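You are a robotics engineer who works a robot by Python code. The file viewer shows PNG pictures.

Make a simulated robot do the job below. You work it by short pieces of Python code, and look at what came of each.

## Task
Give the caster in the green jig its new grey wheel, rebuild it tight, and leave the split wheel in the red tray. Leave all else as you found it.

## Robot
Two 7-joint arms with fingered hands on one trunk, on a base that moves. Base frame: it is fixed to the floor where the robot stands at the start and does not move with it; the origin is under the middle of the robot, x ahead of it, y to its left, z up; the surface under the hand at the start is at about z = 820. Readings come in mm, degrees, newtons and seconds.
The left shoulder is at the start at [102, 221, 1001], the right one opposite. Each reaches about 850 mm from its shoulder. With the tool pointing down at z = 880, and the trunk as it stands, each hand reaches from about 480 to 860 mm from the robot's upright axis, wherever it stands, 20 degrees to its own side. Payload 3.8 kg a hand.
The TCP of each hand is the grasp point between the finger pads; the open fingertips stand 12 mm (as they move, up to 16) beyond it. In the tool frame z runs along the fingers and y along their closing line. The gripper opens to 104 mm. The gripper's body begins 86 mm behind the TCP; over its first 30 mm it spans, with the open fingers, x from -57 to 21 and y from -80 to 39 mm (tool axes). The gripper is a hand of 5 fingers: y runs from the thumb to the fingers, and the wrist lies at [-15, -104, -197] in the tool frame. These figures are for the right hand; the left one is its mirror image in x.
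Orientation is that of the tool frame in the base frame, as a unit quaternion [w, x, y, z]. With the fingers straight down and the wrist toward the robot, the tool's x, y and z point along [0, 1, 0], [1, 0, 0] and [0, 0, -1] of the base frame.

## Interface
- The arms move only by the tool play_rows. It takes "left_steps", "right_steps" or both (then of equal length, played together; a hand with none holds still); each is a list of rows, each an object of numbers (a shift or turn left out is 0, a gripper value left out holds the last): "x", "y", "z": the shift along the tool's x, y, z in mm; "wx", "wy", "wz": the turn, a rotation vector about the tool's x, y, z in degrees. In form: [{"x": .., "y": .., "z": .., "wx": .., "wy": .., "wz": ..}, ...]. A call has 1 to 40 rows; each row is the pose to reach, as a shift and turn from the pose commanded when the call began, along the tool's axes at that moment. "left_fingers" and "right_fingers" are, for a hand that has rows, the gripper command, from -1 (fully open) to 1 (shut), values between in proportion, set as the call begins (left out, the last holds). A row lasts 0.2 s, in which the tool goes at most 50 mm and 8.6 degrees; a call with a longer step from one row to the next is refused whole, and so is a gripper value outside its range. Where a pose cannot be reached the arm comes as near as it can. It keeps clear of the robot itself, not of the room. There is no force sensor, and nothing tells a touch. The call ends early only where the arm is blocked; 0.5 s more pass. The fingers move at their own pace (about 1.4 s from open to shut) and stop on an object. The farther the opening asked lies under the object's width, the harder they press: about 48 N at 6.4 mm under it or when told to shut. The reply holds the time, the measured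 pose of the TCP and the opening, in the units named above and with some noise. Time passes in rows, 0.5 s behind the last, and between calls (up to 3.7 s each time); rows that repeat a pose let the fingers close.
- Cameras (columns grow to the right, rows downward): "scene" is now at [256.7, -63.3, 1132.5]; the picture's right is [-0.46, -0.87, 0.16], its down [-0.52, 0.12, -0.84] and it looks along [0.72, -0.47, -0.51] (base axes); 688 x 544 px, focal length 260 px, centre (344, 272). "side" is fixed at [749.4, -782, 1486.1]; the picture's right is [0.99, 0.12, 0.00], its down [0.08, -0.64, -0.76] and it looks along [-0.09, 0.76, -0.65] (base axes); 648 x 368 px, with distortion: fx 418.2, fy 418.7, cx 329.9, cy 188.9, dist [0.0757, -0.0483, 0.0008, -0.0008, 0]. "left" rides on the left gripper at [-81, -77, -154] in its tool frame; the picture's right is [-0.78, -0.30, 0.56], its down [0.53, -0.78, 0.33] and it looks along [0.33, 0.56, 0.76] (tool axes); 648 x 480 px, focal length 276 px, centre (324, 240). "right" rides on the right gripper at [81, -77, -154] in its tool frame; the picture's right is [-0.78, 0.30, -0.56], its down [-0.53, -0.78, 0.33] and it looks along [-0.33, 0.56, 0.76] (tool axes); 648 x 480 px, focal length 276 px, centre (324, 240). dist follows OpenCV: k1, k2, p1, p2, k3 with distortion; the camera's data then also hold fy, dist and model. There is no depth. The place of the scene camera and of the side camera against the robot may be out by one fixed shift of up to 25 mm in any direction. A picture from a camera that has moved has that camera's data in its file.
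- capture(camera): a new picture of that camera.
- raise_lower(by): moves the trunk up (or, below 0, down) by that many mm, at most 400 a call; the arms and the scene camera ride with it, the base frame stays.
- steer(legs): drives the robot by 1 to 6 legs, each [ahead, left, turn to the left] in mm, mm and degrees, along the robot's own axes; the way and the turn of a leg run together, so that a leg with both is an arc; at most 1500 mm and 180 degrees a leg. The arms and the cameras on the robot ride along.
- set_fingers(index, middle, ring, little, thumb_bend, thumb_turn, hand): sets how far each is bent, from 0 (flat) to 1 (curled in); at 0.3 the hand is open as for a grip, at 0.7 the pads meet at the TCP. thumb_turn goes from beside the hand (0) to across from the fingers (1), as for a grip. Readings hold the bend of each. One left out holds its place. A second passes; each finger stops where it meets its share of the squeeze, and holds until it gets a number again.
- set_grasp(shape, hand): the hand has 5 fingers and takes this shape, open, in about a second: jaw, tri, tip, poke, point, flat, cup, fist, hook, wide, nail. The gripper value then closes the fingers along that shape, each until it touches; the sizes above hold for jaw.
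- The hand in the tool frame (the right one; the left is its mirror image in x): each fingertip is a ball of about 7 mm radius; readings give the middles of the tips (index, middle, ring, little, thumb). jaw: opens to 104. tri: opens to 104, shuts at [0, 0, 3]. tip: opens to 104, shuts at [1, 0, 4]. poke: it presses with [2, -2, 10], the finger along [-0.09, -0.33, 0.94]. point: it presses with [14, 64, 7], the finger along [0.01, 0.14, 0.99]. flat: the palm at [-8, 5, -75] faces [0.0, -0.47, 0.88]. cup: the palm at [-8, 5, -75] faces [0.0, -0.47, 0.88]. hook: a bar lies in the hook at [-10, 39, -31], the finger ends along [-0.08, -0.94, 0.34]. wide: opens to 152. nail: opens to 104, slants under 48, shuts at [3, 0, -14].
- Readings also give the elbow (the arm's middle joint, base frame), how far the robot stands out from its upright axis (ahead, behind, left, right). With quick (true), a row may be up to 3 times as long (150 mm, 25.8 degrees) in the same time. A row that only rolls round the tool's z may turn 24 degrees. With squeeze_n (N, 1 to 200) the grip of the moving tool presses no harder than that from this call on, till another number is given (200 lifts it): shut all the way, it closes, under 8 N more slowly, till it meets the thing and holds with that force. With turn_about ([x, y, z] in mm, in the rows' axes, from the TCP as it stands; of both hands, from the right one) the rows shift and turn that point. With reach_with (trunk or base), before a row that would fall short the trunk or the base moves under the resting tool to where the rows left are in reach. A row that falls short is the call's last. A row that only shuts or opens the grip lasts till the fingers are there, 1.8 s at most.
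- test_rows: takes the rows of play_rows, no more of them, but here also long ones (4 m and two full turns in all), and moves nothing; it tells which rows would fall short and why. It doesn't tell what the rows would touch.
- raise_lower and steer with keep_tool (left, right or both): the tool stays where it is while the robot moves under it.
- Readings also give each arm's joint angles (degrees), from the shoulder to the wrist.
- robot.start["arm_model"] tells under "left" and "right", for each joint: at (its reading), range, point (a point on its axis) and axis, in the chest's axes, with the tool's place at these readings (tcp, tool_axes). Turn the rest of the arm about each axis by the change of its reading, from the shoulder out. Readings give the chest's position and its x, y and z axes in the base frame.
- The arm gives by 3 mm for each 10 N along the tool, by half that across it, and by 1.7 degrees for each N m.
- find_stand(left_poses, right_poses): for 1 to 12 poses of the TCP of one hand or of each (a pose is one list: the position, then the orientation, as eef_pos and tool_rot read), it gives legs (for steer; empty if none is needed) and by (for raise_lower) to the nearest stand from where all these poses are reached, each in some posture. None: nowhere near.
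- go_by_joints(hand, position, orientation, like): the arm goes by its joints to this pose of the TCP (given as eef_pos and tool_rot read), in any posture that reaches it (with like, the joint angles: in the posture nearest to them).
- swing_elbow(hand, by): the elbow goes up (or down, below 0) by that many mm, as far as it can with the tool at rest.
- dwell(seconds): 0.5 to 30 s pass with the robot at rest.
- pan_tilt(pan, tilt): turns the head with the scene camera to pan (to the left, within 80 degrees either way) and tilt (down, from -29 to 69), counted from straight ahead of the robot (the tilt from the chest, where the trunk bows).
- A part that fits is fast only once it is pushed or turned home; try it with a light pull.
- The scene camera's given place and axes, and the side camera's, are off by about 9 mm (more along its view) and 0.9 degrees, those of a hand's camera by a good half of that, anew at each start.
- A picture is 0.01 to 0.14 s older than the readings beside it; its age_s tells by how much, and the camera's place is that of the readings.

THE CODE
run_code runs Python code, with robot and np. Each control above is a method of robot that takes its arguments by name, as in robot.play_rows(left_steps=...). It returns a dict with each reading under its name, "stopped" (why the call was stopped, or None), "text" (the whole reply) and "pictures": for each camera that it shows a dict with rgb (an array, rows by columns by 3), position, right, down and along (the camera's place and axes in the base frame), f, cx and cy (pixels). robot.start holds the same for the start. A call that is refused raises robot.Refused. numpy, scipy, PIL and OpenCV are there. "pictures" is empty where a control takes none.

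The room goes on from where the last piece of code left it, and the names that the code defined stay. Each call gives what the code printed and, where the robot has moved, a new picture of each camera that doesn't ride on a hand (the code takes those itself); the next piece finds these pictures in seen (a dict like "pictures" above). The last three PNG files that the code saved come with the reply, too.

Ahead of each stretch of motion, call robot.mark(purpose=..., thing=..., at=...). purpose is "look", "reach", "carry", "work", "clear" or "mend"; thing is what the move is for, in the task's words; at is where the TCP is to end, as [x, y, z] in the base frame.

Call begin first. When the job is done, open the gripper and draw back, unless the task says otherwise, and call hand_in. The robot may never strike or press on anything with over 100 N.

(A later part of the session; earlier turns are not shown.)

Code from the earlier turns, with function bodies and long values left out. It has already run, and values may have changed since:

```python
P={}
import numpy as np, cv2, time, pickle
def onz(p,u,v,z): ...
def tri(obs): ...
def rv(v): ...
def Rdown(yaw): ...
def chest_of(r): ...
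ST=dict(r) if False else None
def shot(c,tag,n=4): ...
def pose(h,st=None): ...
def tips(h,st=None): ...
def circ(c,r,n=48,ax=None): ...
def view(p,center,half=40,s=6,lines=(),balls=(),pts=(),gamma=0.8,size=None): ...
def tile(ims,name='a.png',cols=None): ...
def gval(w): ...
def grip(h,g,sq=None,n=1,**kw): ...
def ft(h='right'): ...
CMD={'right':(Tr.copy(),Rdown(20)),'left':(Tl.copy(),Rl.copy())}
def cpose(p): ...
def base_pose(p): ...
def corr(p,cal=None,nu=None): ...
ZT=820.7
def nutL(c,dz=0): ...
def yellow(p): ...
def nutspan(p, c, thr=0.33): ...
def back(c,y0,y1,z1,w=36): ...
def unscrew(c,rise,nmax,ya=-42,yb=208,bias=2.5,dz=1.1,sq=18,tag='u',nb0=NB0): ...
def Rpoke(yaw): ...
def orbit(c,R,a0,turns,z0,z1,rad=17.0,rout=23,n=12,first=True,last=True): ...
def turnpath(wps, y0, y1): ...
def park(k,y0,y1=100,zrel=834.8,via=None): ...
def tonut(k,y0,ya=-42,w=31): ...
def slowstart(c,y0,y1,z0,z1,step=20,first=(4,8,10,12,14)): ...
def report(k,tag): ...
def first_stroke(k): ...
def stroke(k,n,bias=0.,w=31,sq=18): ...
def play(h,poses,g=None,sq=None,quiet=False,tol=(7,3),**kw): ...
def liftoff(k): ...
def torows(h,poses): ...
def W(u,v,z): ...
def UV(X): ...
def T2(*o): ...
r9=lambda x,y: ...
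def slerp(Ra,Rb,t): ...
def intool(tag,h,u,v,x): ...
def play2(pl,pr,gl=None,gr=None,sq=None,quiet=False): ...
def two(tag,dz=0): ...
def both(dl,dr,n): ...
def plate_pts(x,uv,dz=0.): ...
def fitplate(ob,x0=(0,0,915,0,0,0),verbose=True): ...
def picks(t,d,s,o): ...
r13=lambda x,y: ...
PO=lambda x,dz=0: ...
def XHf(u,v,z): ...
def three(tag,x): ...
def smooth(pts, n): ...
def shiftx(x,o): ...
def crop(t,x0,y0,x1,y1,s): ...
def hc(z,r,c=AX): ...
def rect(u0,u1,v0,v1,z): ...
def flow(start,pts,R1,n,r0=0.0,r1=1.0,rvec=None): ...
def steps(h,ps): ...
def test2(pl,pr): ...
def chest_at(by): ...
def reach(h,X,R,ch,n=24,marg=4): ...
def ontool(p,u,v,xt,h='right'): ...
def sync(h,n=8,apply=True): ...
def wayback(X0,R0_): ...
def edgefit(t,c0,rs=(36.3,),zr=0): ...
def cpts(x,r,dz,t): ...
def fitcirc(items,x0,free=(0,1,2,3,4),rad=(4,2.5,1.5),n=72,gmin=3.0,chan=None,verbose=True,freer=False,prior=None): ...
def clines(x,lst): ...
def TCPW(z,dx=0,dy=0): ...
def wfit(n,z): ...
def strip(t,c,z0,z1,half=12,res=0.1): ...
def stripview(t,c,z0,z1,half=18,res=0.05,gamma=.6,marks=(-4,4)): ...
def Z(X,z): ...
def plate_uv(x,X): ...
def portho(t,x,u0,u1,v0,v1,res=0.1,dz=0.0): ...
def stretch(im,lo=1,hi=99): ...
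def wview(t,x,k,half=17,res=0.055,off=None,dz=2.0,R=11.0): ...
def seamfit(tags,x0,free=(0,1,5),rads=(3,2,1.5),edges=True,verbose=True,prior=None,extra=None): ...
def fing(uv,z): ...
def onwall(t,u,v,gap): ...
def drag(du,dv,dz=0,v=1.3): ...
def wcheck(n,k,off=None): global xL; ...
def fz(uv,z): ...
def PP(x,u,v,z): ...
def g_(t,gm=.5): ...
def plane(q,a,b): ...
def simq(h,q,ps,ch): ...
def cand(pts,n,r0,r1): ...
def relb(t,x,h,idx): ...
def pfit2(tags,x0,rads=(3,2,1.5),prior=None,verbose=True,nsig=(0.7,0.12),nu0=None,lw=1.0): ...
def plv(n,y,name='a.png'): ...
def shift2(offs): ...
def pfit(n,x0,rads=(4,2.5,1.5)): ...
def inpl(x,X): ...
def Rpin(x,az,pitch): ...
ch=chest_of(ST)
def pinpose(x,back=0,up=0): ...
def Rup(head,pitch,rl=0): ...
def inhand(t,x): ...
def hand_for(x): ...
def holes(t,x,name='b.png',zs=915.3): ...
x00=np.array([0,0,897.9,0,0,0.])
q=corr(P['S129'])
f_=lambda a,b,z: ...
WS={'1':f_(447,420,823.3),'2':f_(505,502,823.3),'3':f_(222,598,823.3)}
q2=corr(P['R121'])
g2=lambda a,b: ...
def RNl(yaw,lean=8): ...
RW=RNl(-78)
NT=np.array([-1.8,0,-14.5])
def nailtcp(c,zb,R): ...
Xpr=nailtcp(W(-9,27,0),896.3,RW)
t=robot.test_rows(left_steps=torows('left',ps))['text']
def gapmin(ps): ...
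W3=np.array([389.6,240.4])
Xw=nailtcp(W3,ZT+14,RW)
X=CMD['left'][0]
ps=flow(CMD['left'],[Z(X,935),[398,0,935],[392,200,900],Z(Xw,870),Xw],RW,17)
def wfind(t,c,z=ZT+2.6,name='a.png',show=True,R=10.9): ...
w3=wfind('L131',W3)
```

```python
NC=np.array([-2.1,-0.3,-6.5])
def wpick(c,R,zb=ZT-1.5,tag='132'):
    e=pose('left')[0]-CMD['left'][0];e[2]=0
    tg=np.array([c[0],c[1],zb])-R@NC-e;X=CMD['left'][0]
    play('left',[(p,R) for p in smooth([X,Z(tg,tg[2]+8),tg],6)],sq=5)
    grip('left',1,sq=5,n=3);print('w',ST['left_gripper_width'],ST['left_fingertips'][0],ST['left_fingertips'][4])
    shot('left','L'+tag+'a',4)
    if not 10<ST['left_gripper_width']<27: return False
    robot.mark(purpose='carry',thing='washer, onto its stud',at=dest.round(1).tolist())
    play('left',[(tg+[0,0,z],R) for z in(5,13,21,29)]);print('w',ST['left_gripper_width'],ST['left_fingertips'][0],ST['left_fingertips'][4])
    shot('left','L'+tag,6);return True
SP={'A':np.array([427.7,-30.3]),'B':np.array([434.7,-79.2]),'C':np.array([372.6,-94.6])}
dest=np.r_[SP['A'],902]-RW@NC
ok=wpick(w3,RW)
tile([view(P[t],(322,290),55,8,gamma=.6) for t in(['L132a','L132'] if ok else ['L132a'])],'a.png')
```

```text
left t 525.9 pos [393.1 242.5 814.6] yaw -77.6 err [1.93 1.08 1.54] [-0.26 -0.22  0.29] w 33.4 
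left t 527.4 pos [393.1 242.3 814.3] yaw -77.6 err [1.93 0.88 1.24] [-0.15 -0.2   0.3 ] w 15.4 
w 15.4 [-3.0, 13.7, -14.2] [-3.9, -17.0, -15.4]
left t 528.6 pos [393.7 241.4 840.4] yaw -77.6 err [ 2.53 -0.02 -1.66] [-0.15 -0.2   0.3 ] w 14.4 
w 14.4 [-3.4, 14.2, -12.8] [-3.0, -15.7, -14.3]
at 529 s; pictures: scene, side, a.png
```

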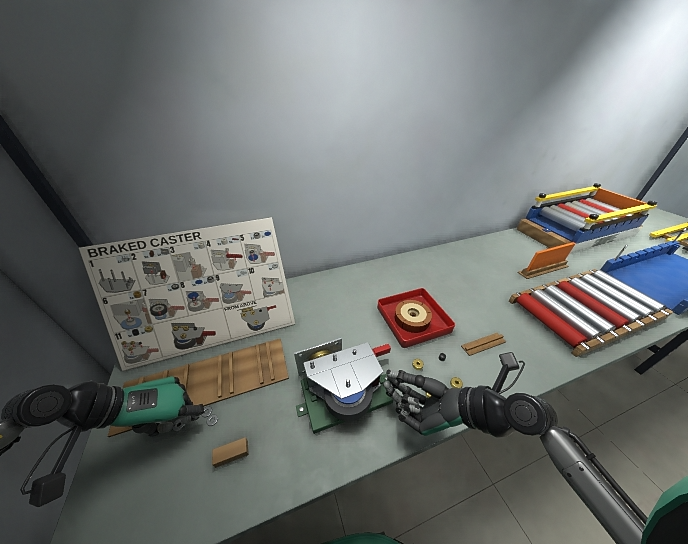

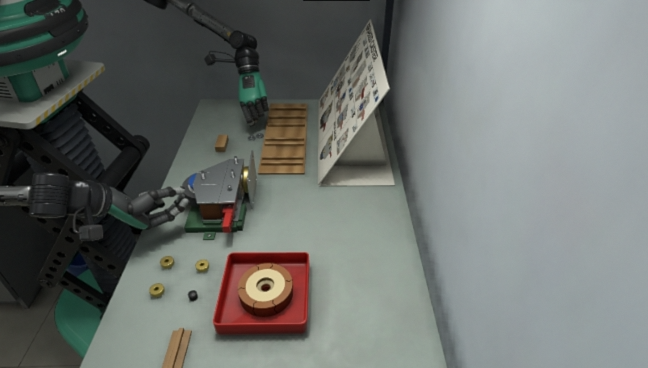

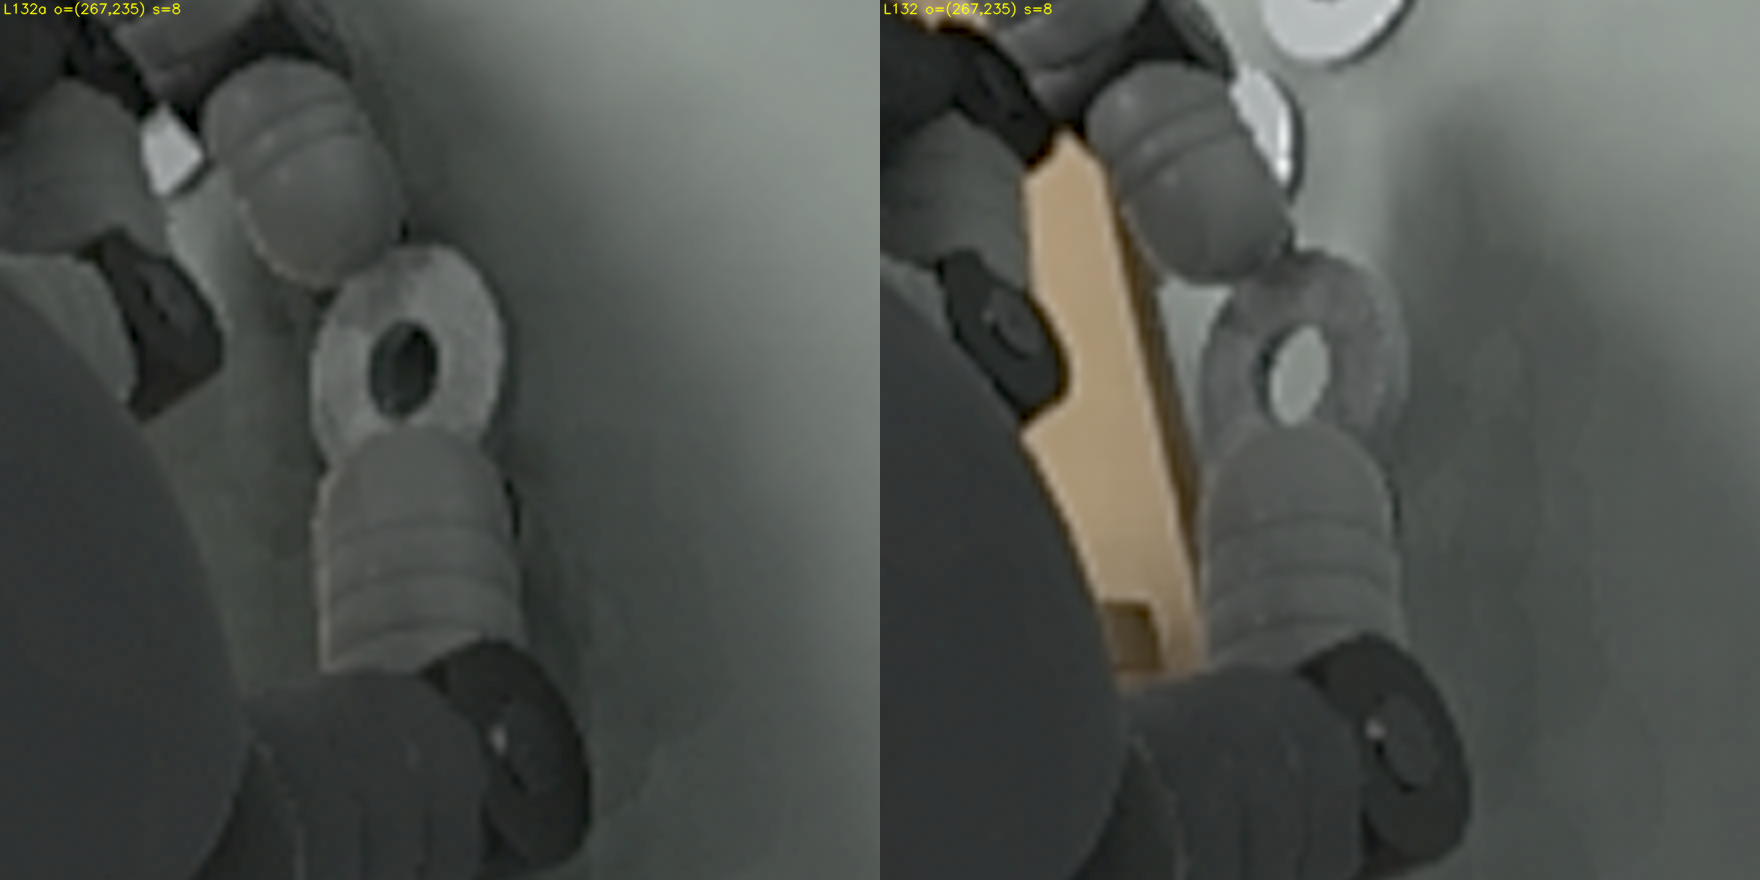

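```python
def winhand(t,z0=None):
    X,R=pose('left',P[t]['st']);c=X+R@WH
    if z0 is not None:c[2]=z0
    x=fitcirc([(t,10.9,0,0),(t,4.4,0,0)],[*c,0,0],free=(0,1),rad=(4,2.5,1.5),gmin=2)
    return x,R.T@(x[:3]-X)
WH=np.array([-2.5,-1,-9.0])
xa,WH=winhand('L132a',ZT+2.6);print(WH)
xb,WH=winhand('L132');print(WH)
def tostud(k,R,ztop=923.5,n=19):
    X=CMD['left'][0];tg=np.r_[SP[k],ztop]-R@WH
    ps=flow(CMD['left'],[Z(X,880),[400,130,945],Z(tg,945),tg],R,n,0.1,0.7);print(steps('left',ps),gapmin(ps))
    assert gapmin(ps)[0]>25
    play('left',ps+[ps[-1]]);print('w',ST['left_gripper_width'])
def wlook(n,k):
    global WH
    shot('left','L'+n,6);shot('right','R'+n,6)
    x,WH=winhand('L'+n)
    c=np.r_[SP[k],915.3]
    tile([view(P['L'+n],(x[:3]+c)/2,44,10,gamma=.7,lines=clines(x,[(10.9,0),(4.4,0)])+[circ(c,2.9),circ(Z(c,897.9),5)]),view(P['R'+n],c,29,15,gamma=.7,lines=clines(x,[(10.9,0),(10.9,-2.6)])+[circ(c,2.9),circ(Z(c,897.9),5)])],'a.png')
    return x
tostud('A',RW);xw=wlook('133','A')
```

```text
circ [388.66 241.58 823.3    0.     0.     0.  ] n [58, 72] med res 0.20
[-3.16 -0.21 -9.55]
circ [387.49 241.69 849.4    0.     0.     0.  ] n [49, 51] med res 0.18
[-4.66 -1.58 -9.77]
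(np.float64(32.3), np.float64(0.0)) (41, np.float64(0.0), array([  37.,   25.,  -53.,  101., -128.,   66.,  153.]))
left t 532.7 pos [432.8 -31.8 915.4] yaw -77.6 err [-1.07 -1.2   0.92] [-0.04 -0.19  0.31] w 14.5 
w 14.5
circ [427.08 -31.02 924.4    0.     0.     0.  ] n [55, 63] med res 0.26
at 533 s; pictures: scene, side, a.png
```

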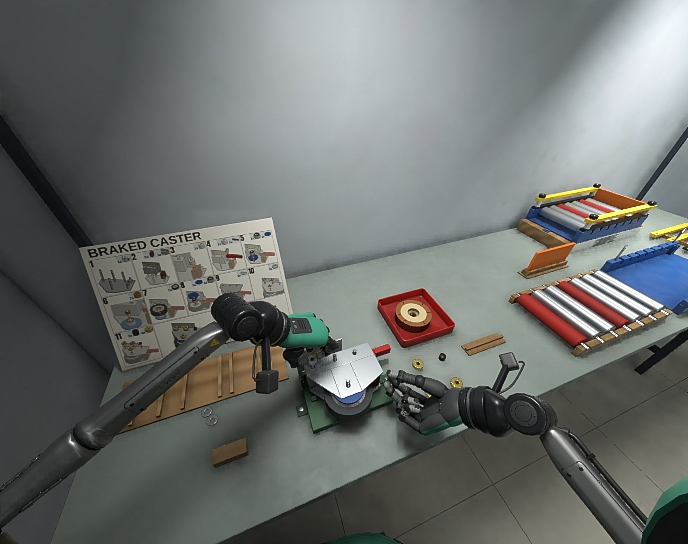

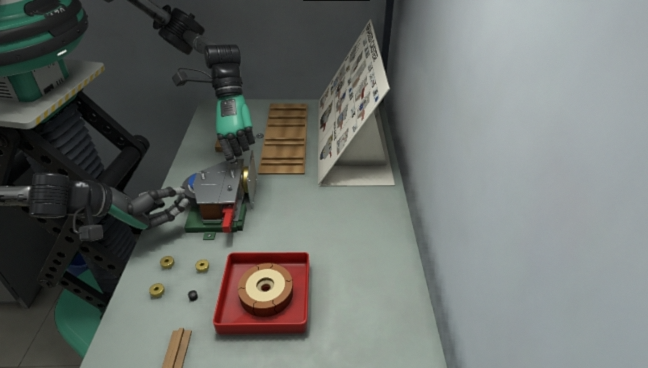

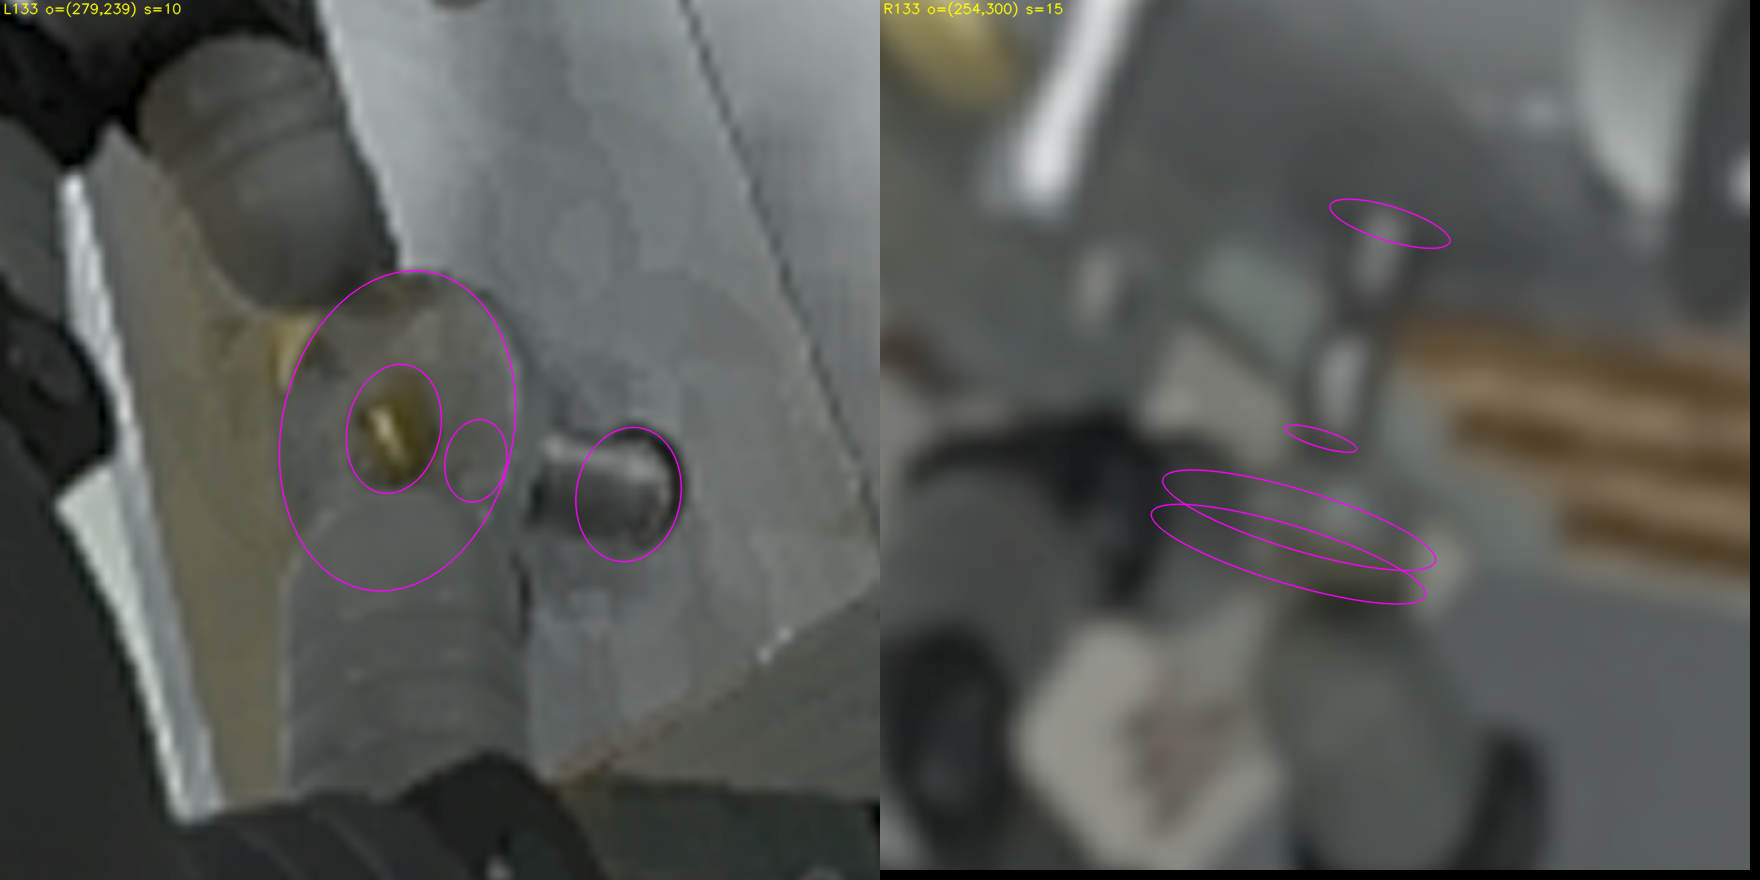

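```python
q=corr(P['L133']);print(onz(q,319.1,282.1,923.1),q['position'])
tile([stripview('L133',SP['A'],890,932,marks=(-4,0,4)),stripview('R133',SP['A'],890,932,marks=(-4,0,4))],'a.png')
```

```text
[427.53 -31.2  923.1 ] [ 310.44   30.14 1061.43]
at 533 s; pictures: a.png
```

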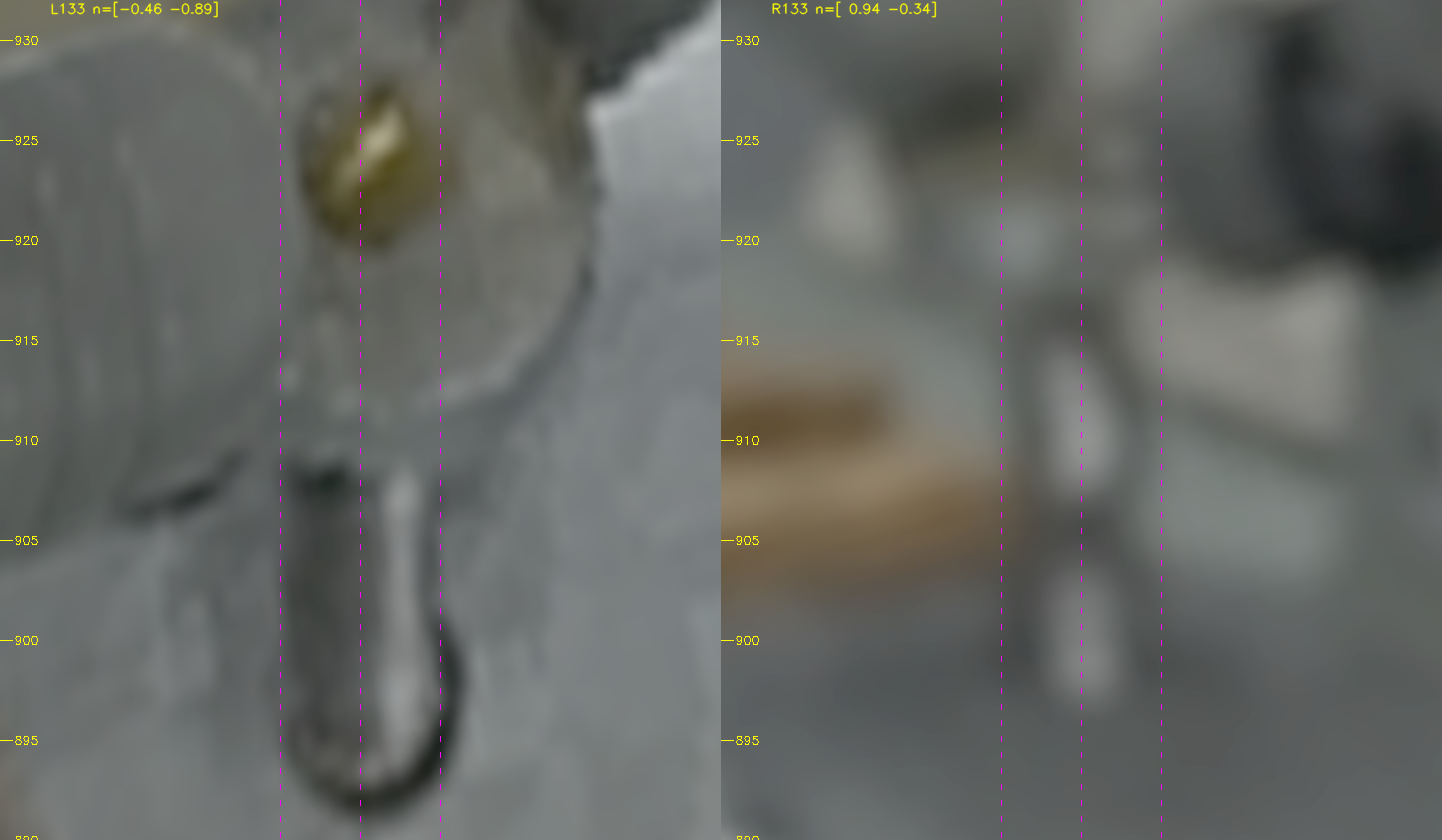

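```python
X,R=CMD['left'];d=np.array([0.3,0.6,0])
play('left',[(X+d+[0,0,-z],R) for z in(2,4,5.5,7,8.5,10,11.5,12.5)]);print('w',ST['left_gripper_width'])
shot('left','L134',6)
tile([view(P['L134'],(322,285),42,10,gamma=.7),stripview('L134',SP['A'],890,932,marks=(-4,0,4))],'a.png')
```

```text
left t 534.7 pos [434.7 -31.4 901.4] yaw -77.6 err [ 0.53 -1.4  -0.58] [-0.04 -0.19  0.31] w 14.7 
w 14.7
at 535 s; pictures: scene, side, a.png
```

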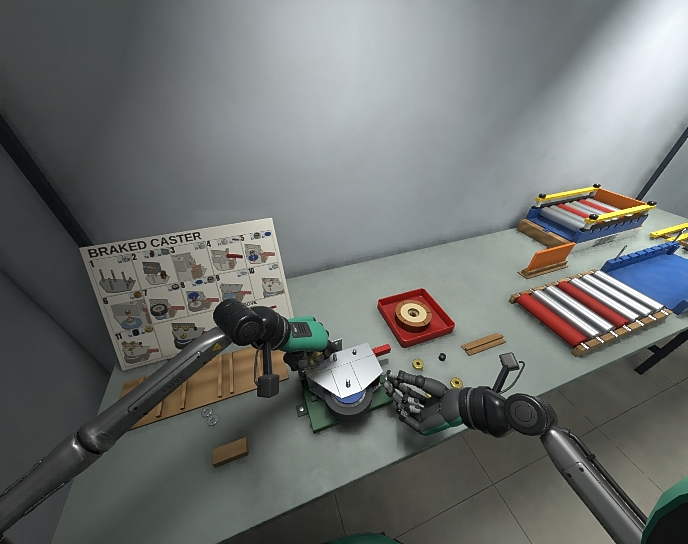

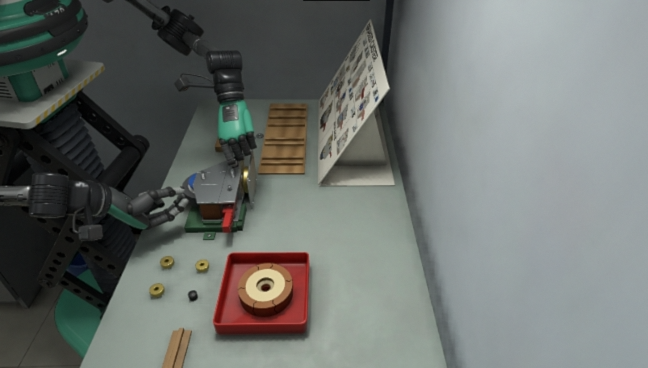

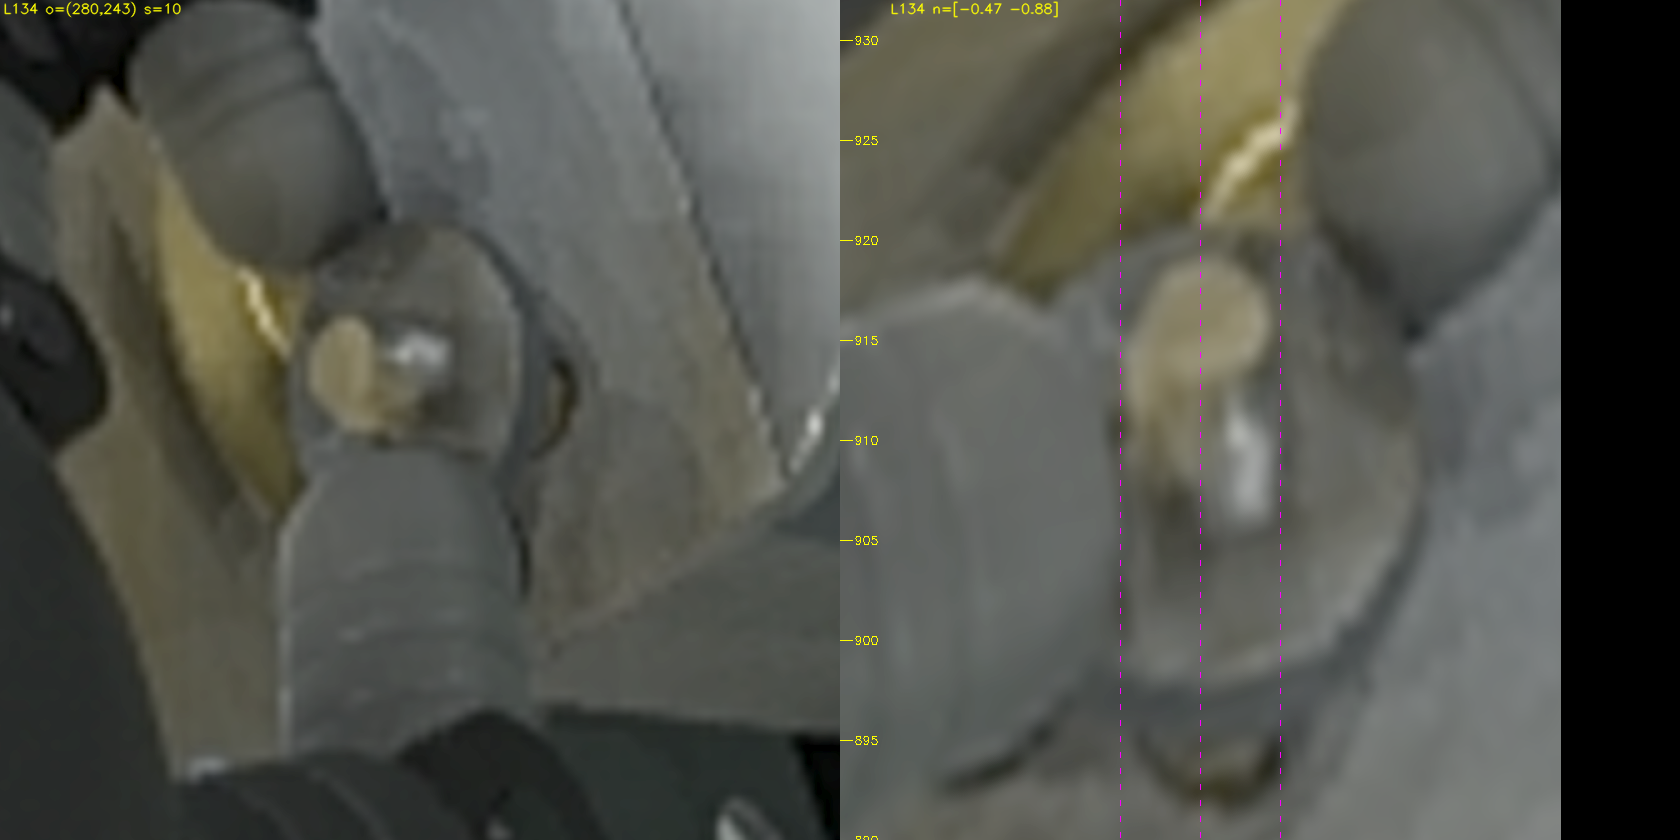

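```python
def wdrop(dz=5.5):
    X,R=CMD['left'];play('left',[(X+[0,0,-z],R) for z in(dz*.35,dz*.75,dz)],quiet=True)
    robot.mark(purpose='clear',thing='washer on its stud',at=(X+[0,0,25]).round(1).tolist())
    X,R=CMD['left'];play('left',[(X,R),(X,R)]+[(X+[0,0,z],R) for z in(2,7,14,21)],g=gval(30),quiet=True)
def towasher(c,R,n=16):
    X=CMD['left'][0];Xw=nailtcp(c,ZT+14,R)
    ps=flow(CMD['left'],[Z(X,940),[415,30,938],[c[0],c[1]-30,895],Z(Xw,865),Xw],R,n,0.1,0.8);print(steps('left',ps),gapmin(ps));assert gapmin(ps)[0]>25
    robot.mark(purpose='reach',thing='washer on the bench',at=nailtcp(c,ZT-1,R).round(1).tolist())
    play('left',ps)
wdrop();shot('left','L135',4)
W2=np.array([395.5,188.3]);RW2=RNl(-72)
towasher(W2,RW2);shot('left','L136',6);w2=wfind('L136',W2,show=False);ft('left')
x=w2;R_=10.9
tile([view(P['L135'],np.r_[SP['A'],905],55,8,gamma=.7),view(P['L136'],x[:3],55,8,gamma=.8,lines=clines(x,[(R_,0),(4.4,0),(R_,-2.6)]),balls=tips('left')[[0,4]])],'a.png')
```

```text
(np.float64(32.8), np.float64(0.7)) (61, np.float64(0.0), array([  15.,   56.,  -40.,  105., -108.,   46.,  130.]))
left t 541.9 pos [400.7 189.7 827.5] yaw -71.7 err [ 1.59  0.23 -1.09] [-0.2  -0.16  0.1 ] w 30.3 
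circ [394.88 188.7  823.3    0.     0.     0.  ] n [72, 72] med res 0.20
left tips [[-2.0, 23.9, -13.5], [7.7, -4.2, -47.7], [24.1, -6.9, -55.2], [36.3, -9.0, -62.5], [-1.6, -21.9, -15.1]] bend [0.7, 0.93, 0.95, 0.96, 0.5, 1.0] q [15.0, 55.8, -40.2, 105.6, -107.6, 46.4, 130.6]
at 542 s; pictures: scene, side, a.png
```

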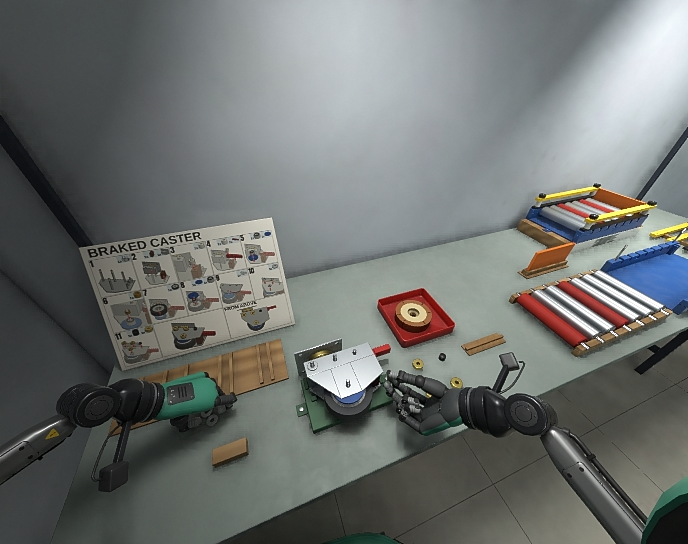

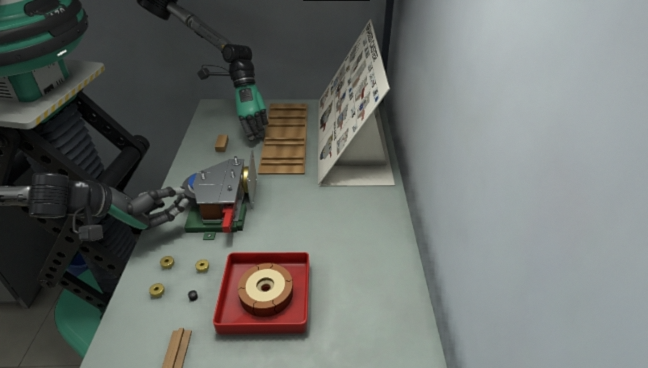

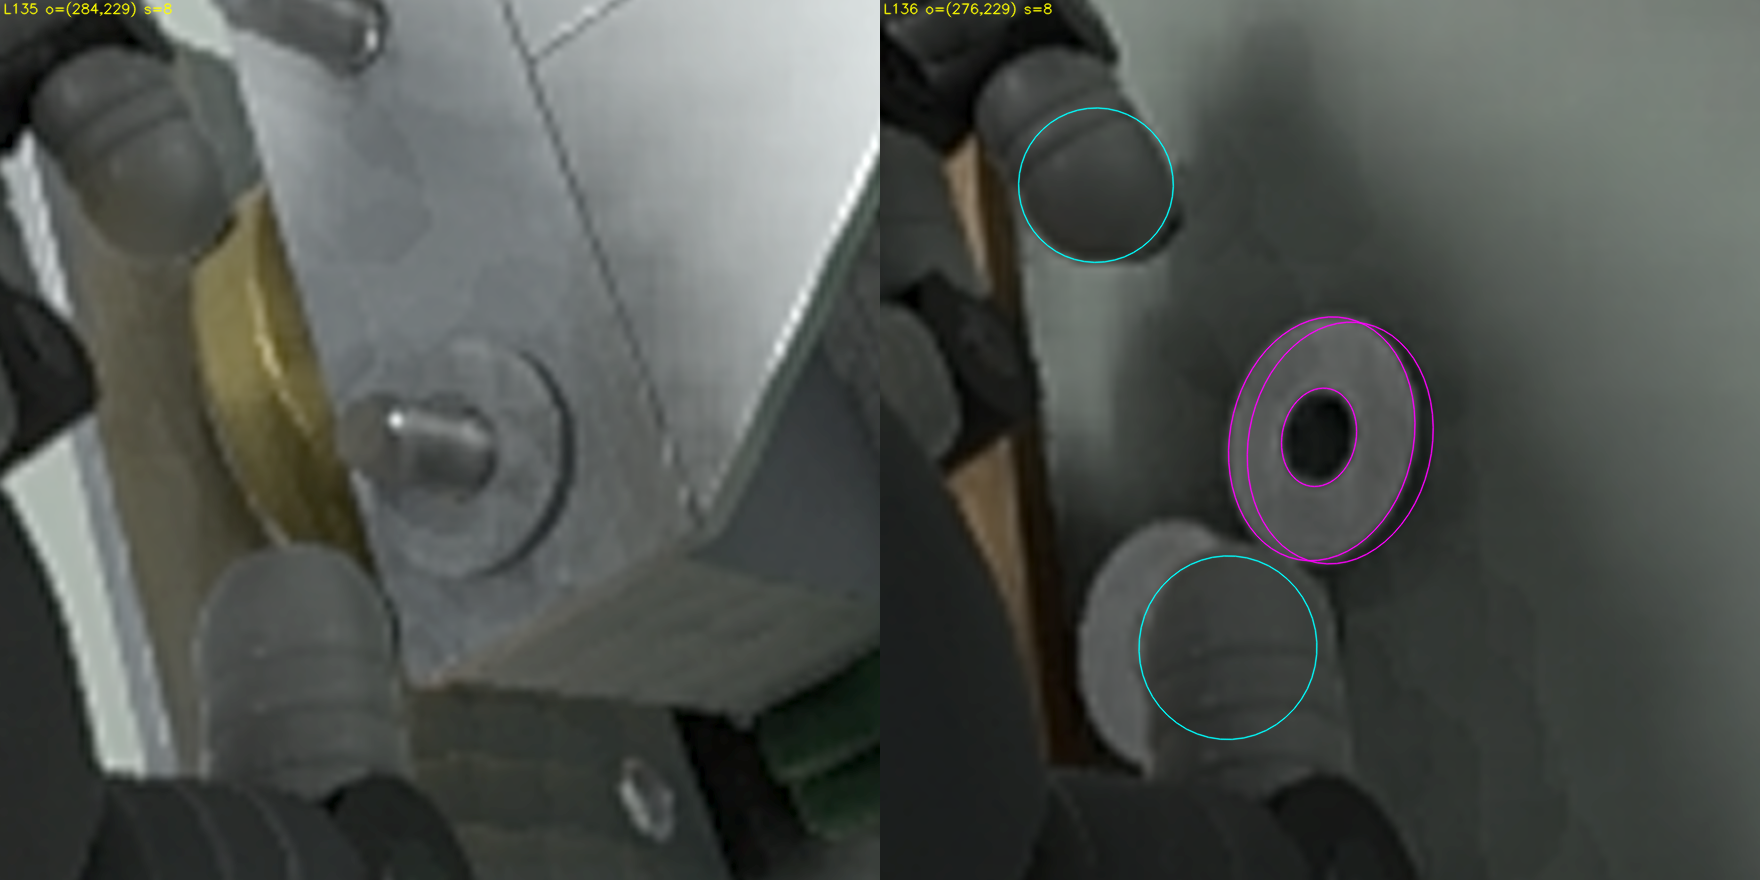

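```python
NC=np.array([-3.0,-0.3,-6.5]);dest=np.r_[SP['B'],902]-RW@NC
ok=wpick(w2,RW2,tag='137')
if ok:
    WH=np.array([-3.5,-1,-9.6]);xa,WH=winhand('L137a',ZT+2.6);print(WH);xb,WH=winhand('L137');print(WH)
    tile([view(P[t],(322,290),55,8,gamma=.6,lines=clines(x,[(10.9,0),(4.4,0)])) for t,x in(('L137a',xa),('L137',xb))],'b.png')
    if 12<ST['left_gripper_width']<18:
        tostud('B',RW,ztop=922.5,n=20);xw=wlook('138','B')
        tile([view(P['L138'],(322,285),42,10,gamma=.7,lines=clines(xw,[(10.9,0),(4.4,0)])),stripview('L138',SP['B'],890,932,marks=(-4,0,4))],'a.png')
```

```text
left t 543.4 pos [397.8 188.2 814.9] yaw -71.7 err [ 0.73 -1.19  1.72] [-0.09 -0.14  0.1 ] w 30.4 
left t 545.2 pos [397.5 188.3 814.9] yaw -71.7 err [ 0.43 -1.09  1.72] [-0.09 -0.14  0.1 ] w 16.1 
w 16.1 [-3.3, 15.0, -14.2] [-2.2, -17.2, -15.0]
left t 546.4 pos [397.9 189.1 842.9] yaw -71.7 err [ 0.83 -0.29  0.72] [-0.09 -0.14  0.1 ] w 13.8 
w 13.8 [-3.1, 14.6, -12.9] [-2.2, -17.1, -15.5]
circ [395.01 188.54 823.3    0.     0.     0.  ] n [55, 72] med res 0.27
[-1.08 -0.98 -8.64]
circ [393.06 188.11 851.3    0.     0.     0.  ] n [46, 52] med res 0.33
[-3.67 -0.54 -9.01]
(np.float64(31.1), np.float64(0.6)) (58, np.float64(0.0), array([  41.,   17.,  -57.,   95., -131.,   65.,  155.]))
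left t 550.9 pos [440.  -80.1 914.4] yaw -77.9 err [ 0.4  -1.39  0.31] [ 0.1  -0.18 -0.03] w 13.7 
w 13.7
circ [433.23 -79.4  922.79   0.     0.     0.  ] n [54, 55] med res 0.34
at 551 s; pictures: scene, side, b.png, a.png
```

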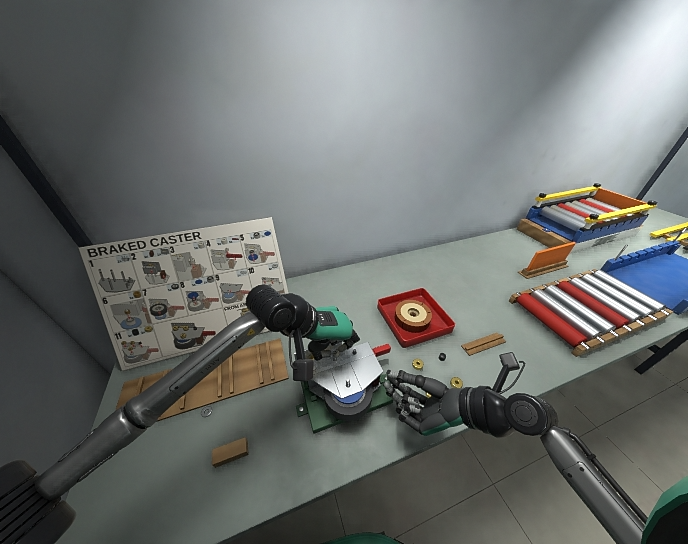

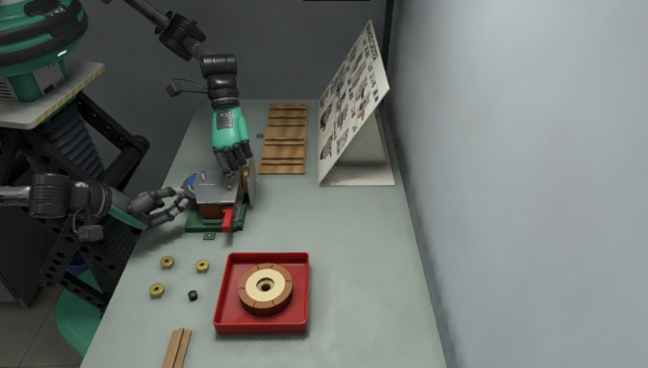

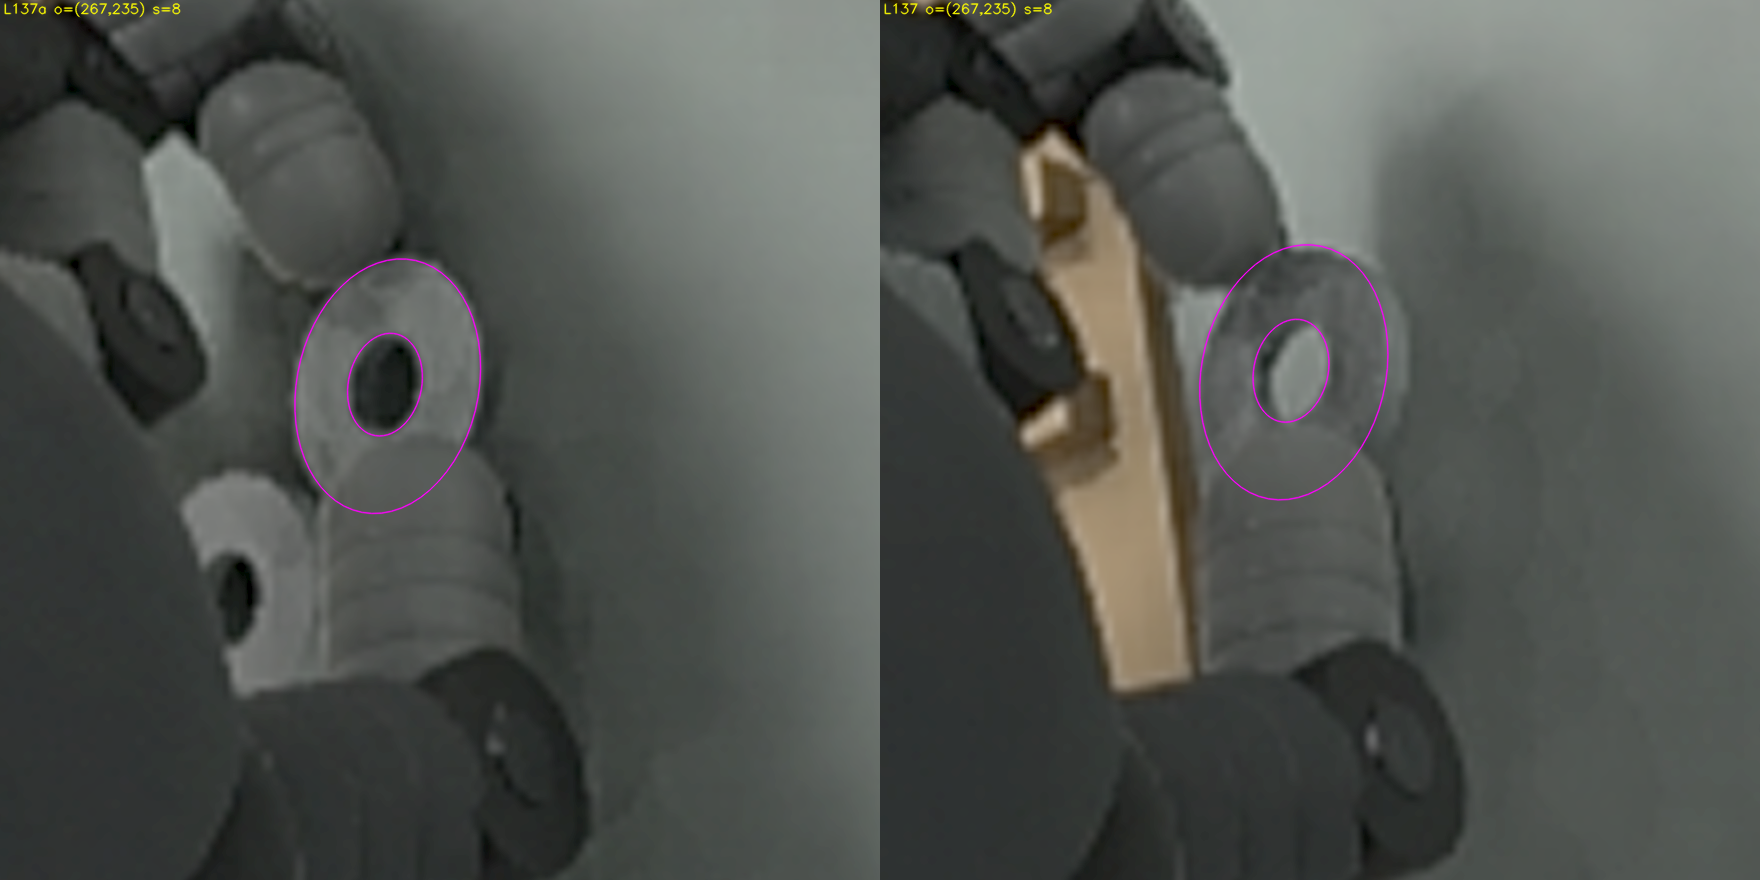

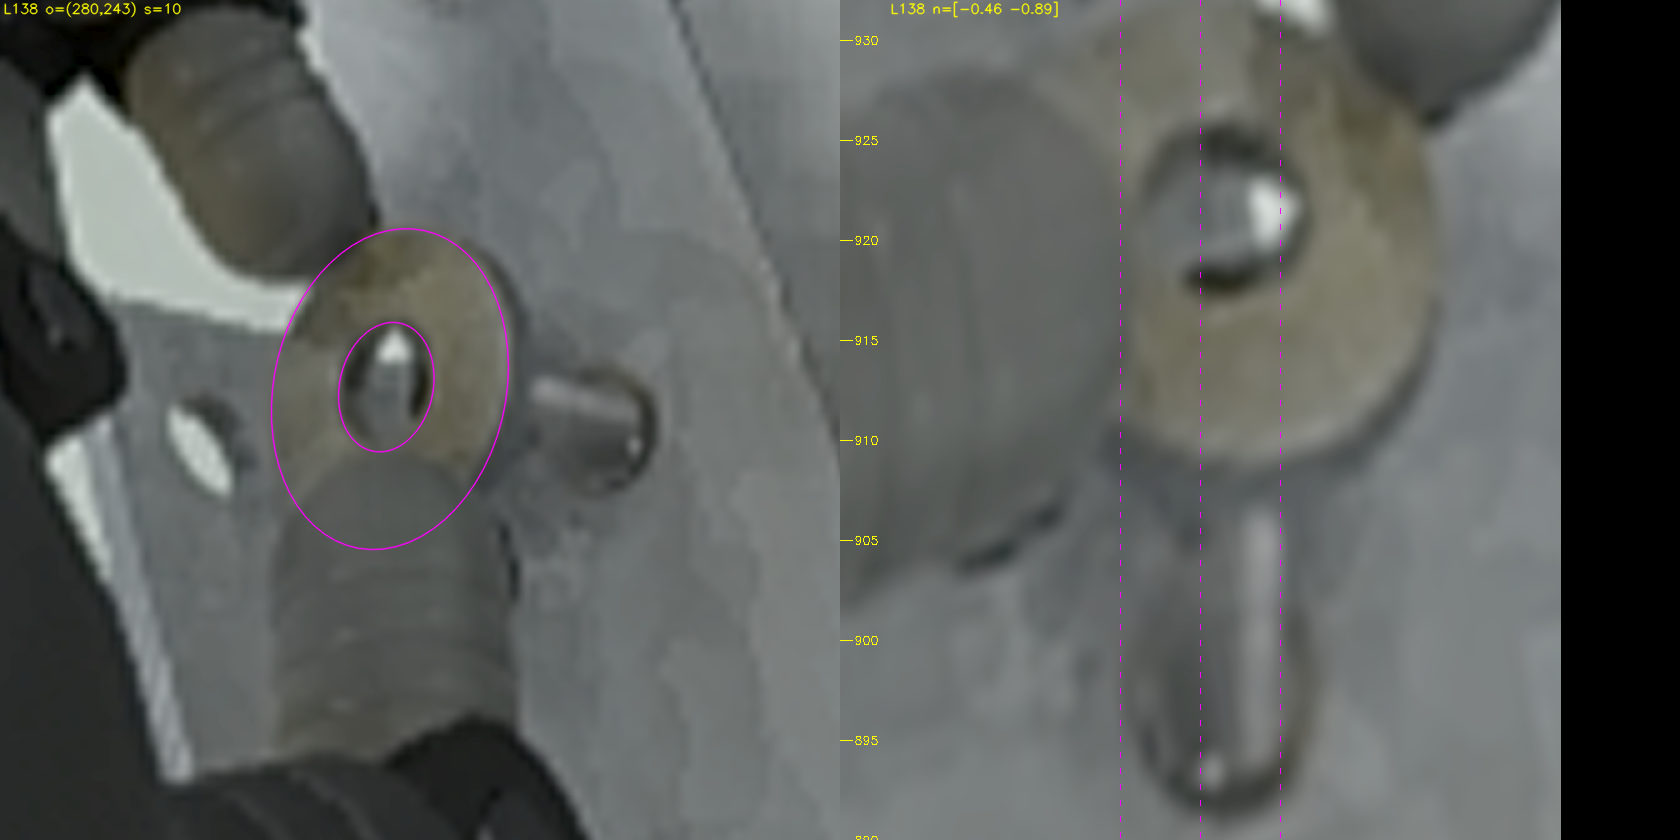

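```python
def wlower(d,n,k):
    X,R=CMD['left'];d=np.r_[d,0]
    play('left',[(X+d+[0,0,-z],R) for z in(2,4,5.5,7,8.5,10,11.2,12)]);print('w',ST['left_gripper_width'])
    shot('left','L'+n,6)
    tile([view(P['L'+n],(322,285),42,10,gamma=.7),stripview('L'+n,SP[k],890,932,marks=(-4,0,4))],'a.png')
wlower([0.3,-0.15],'139','B')
```

```text
left t 552.8 pos [441.1 -78.6 901.9] yaw -78.0 err [ 1.2   0.26 -0.19] [-0.   -0.19 -0.15] w 13.4 
w 13.4
at 553 s; pictures: scene, side, a.png
```

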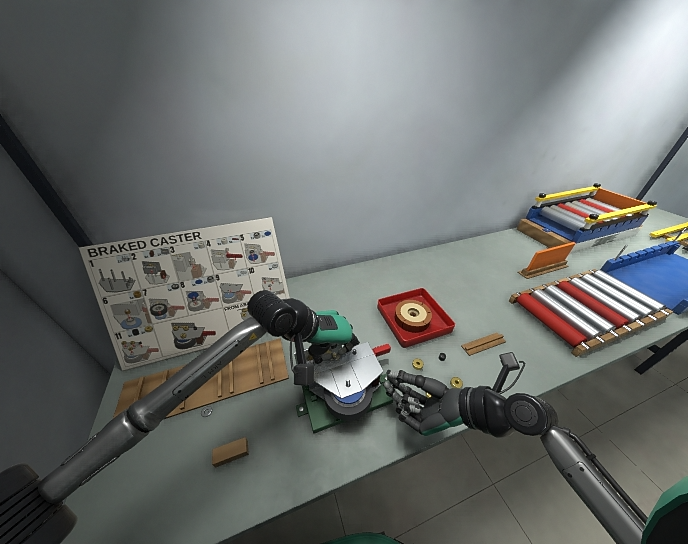

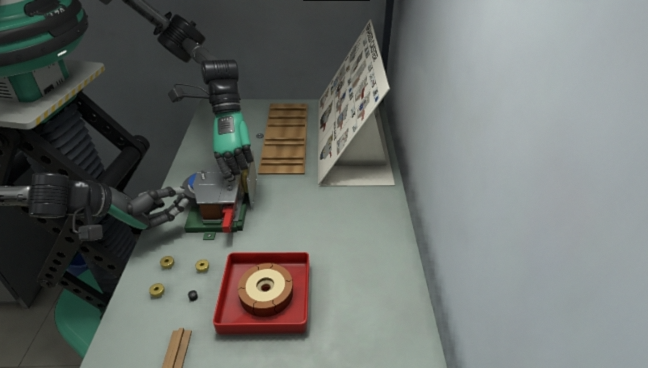

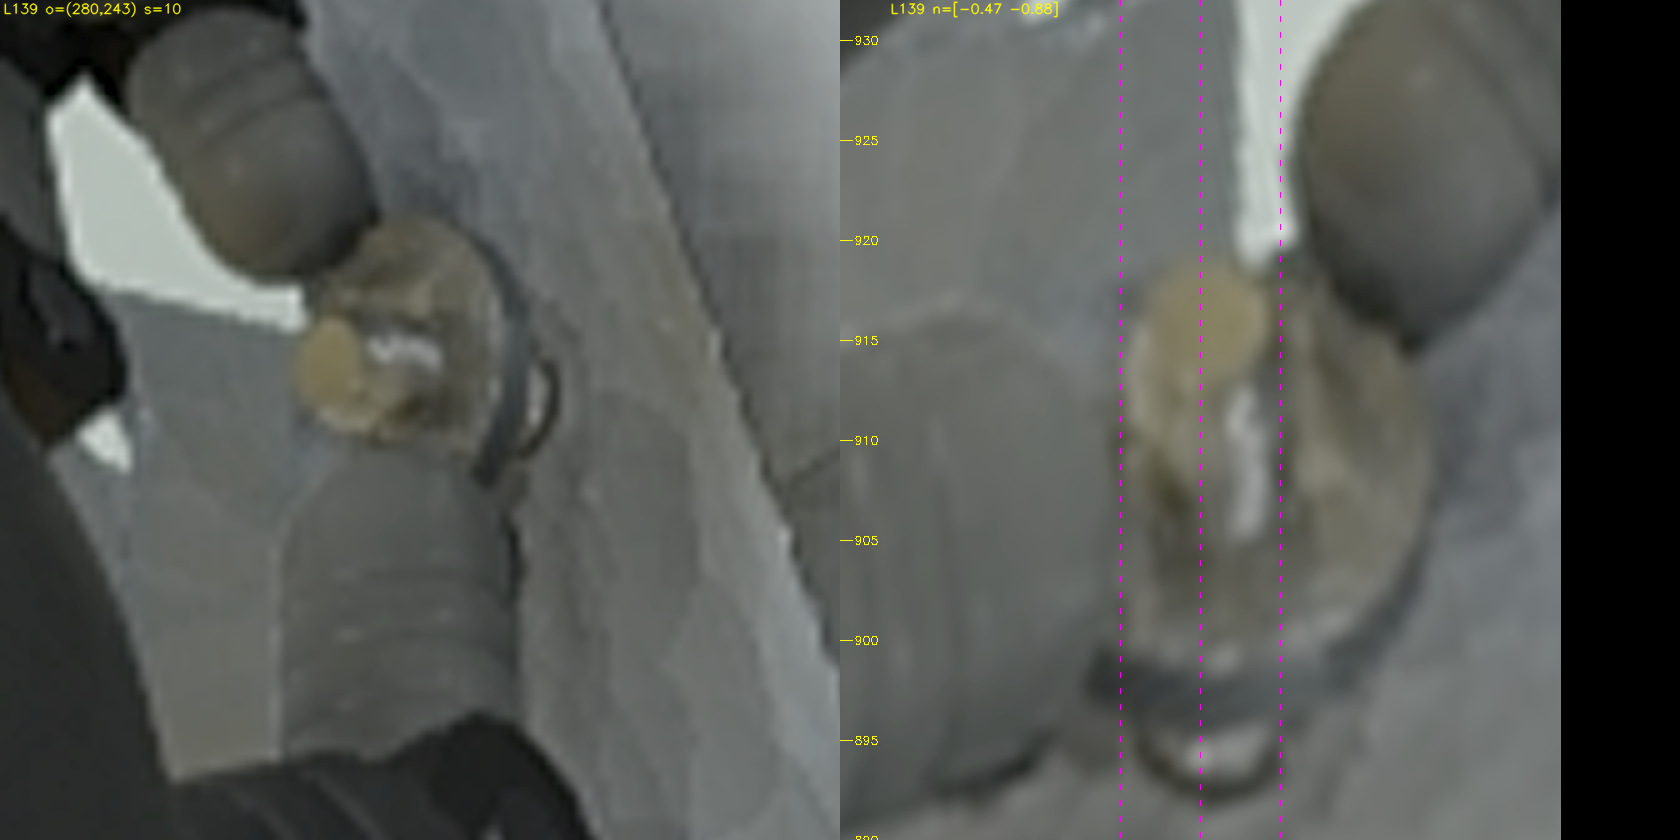

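```python
wdrop();shot('left','L140',4)
W1=np.array([415.4,203.6]);RW1=RNl(-92,11)
towasher(W1,RW1,n=18);shot('left','L141',6);w1=wfind('L141',W1,show=False);ft('left')
x=w1
tile([view(P['L140'],np.r_[SP['B'],905],55,8,gamma=.7),view(P['L141'],x[:3]+[8,-8,5],73,6,gamma=.7,lines=clines(x,[(R_,0),(4.4,0),(R_,-2.6)]),balls=tips('left')[[0,4]])],'a.png')
```

```text
(np.float64(35.1), np.float64(1.5)) (73, np.float64(0.0), array([ 23.,  52., -42.,  95., -93.,  57., 100.]))
left t 560.1 pos [418.8 204.2 828.5] yaw -91.9 err [-1.13  0.76 -0.31] [ 0.06 -0.14  0.16] w 30.7 
circ [415.86 204.35 823.3    0.     0.     0.  ] n [72, 72] med res 0.20
left tips [[-2.1, 21.6, -14.3], [7.8, -2.9, -47.2], [24.6, -7.0, -54.6], [36.7, -8.9, -62.6], [-2.3, -24.5, -14.6]] bend [0.7, 0.93, 0.95, 0.96, 0.5, 1.0] q [22.0, 52.2, -40.9, 95.1, -93.4, 57.5, 100.1]
at 560 s; pictures: scene, side, a.png
```

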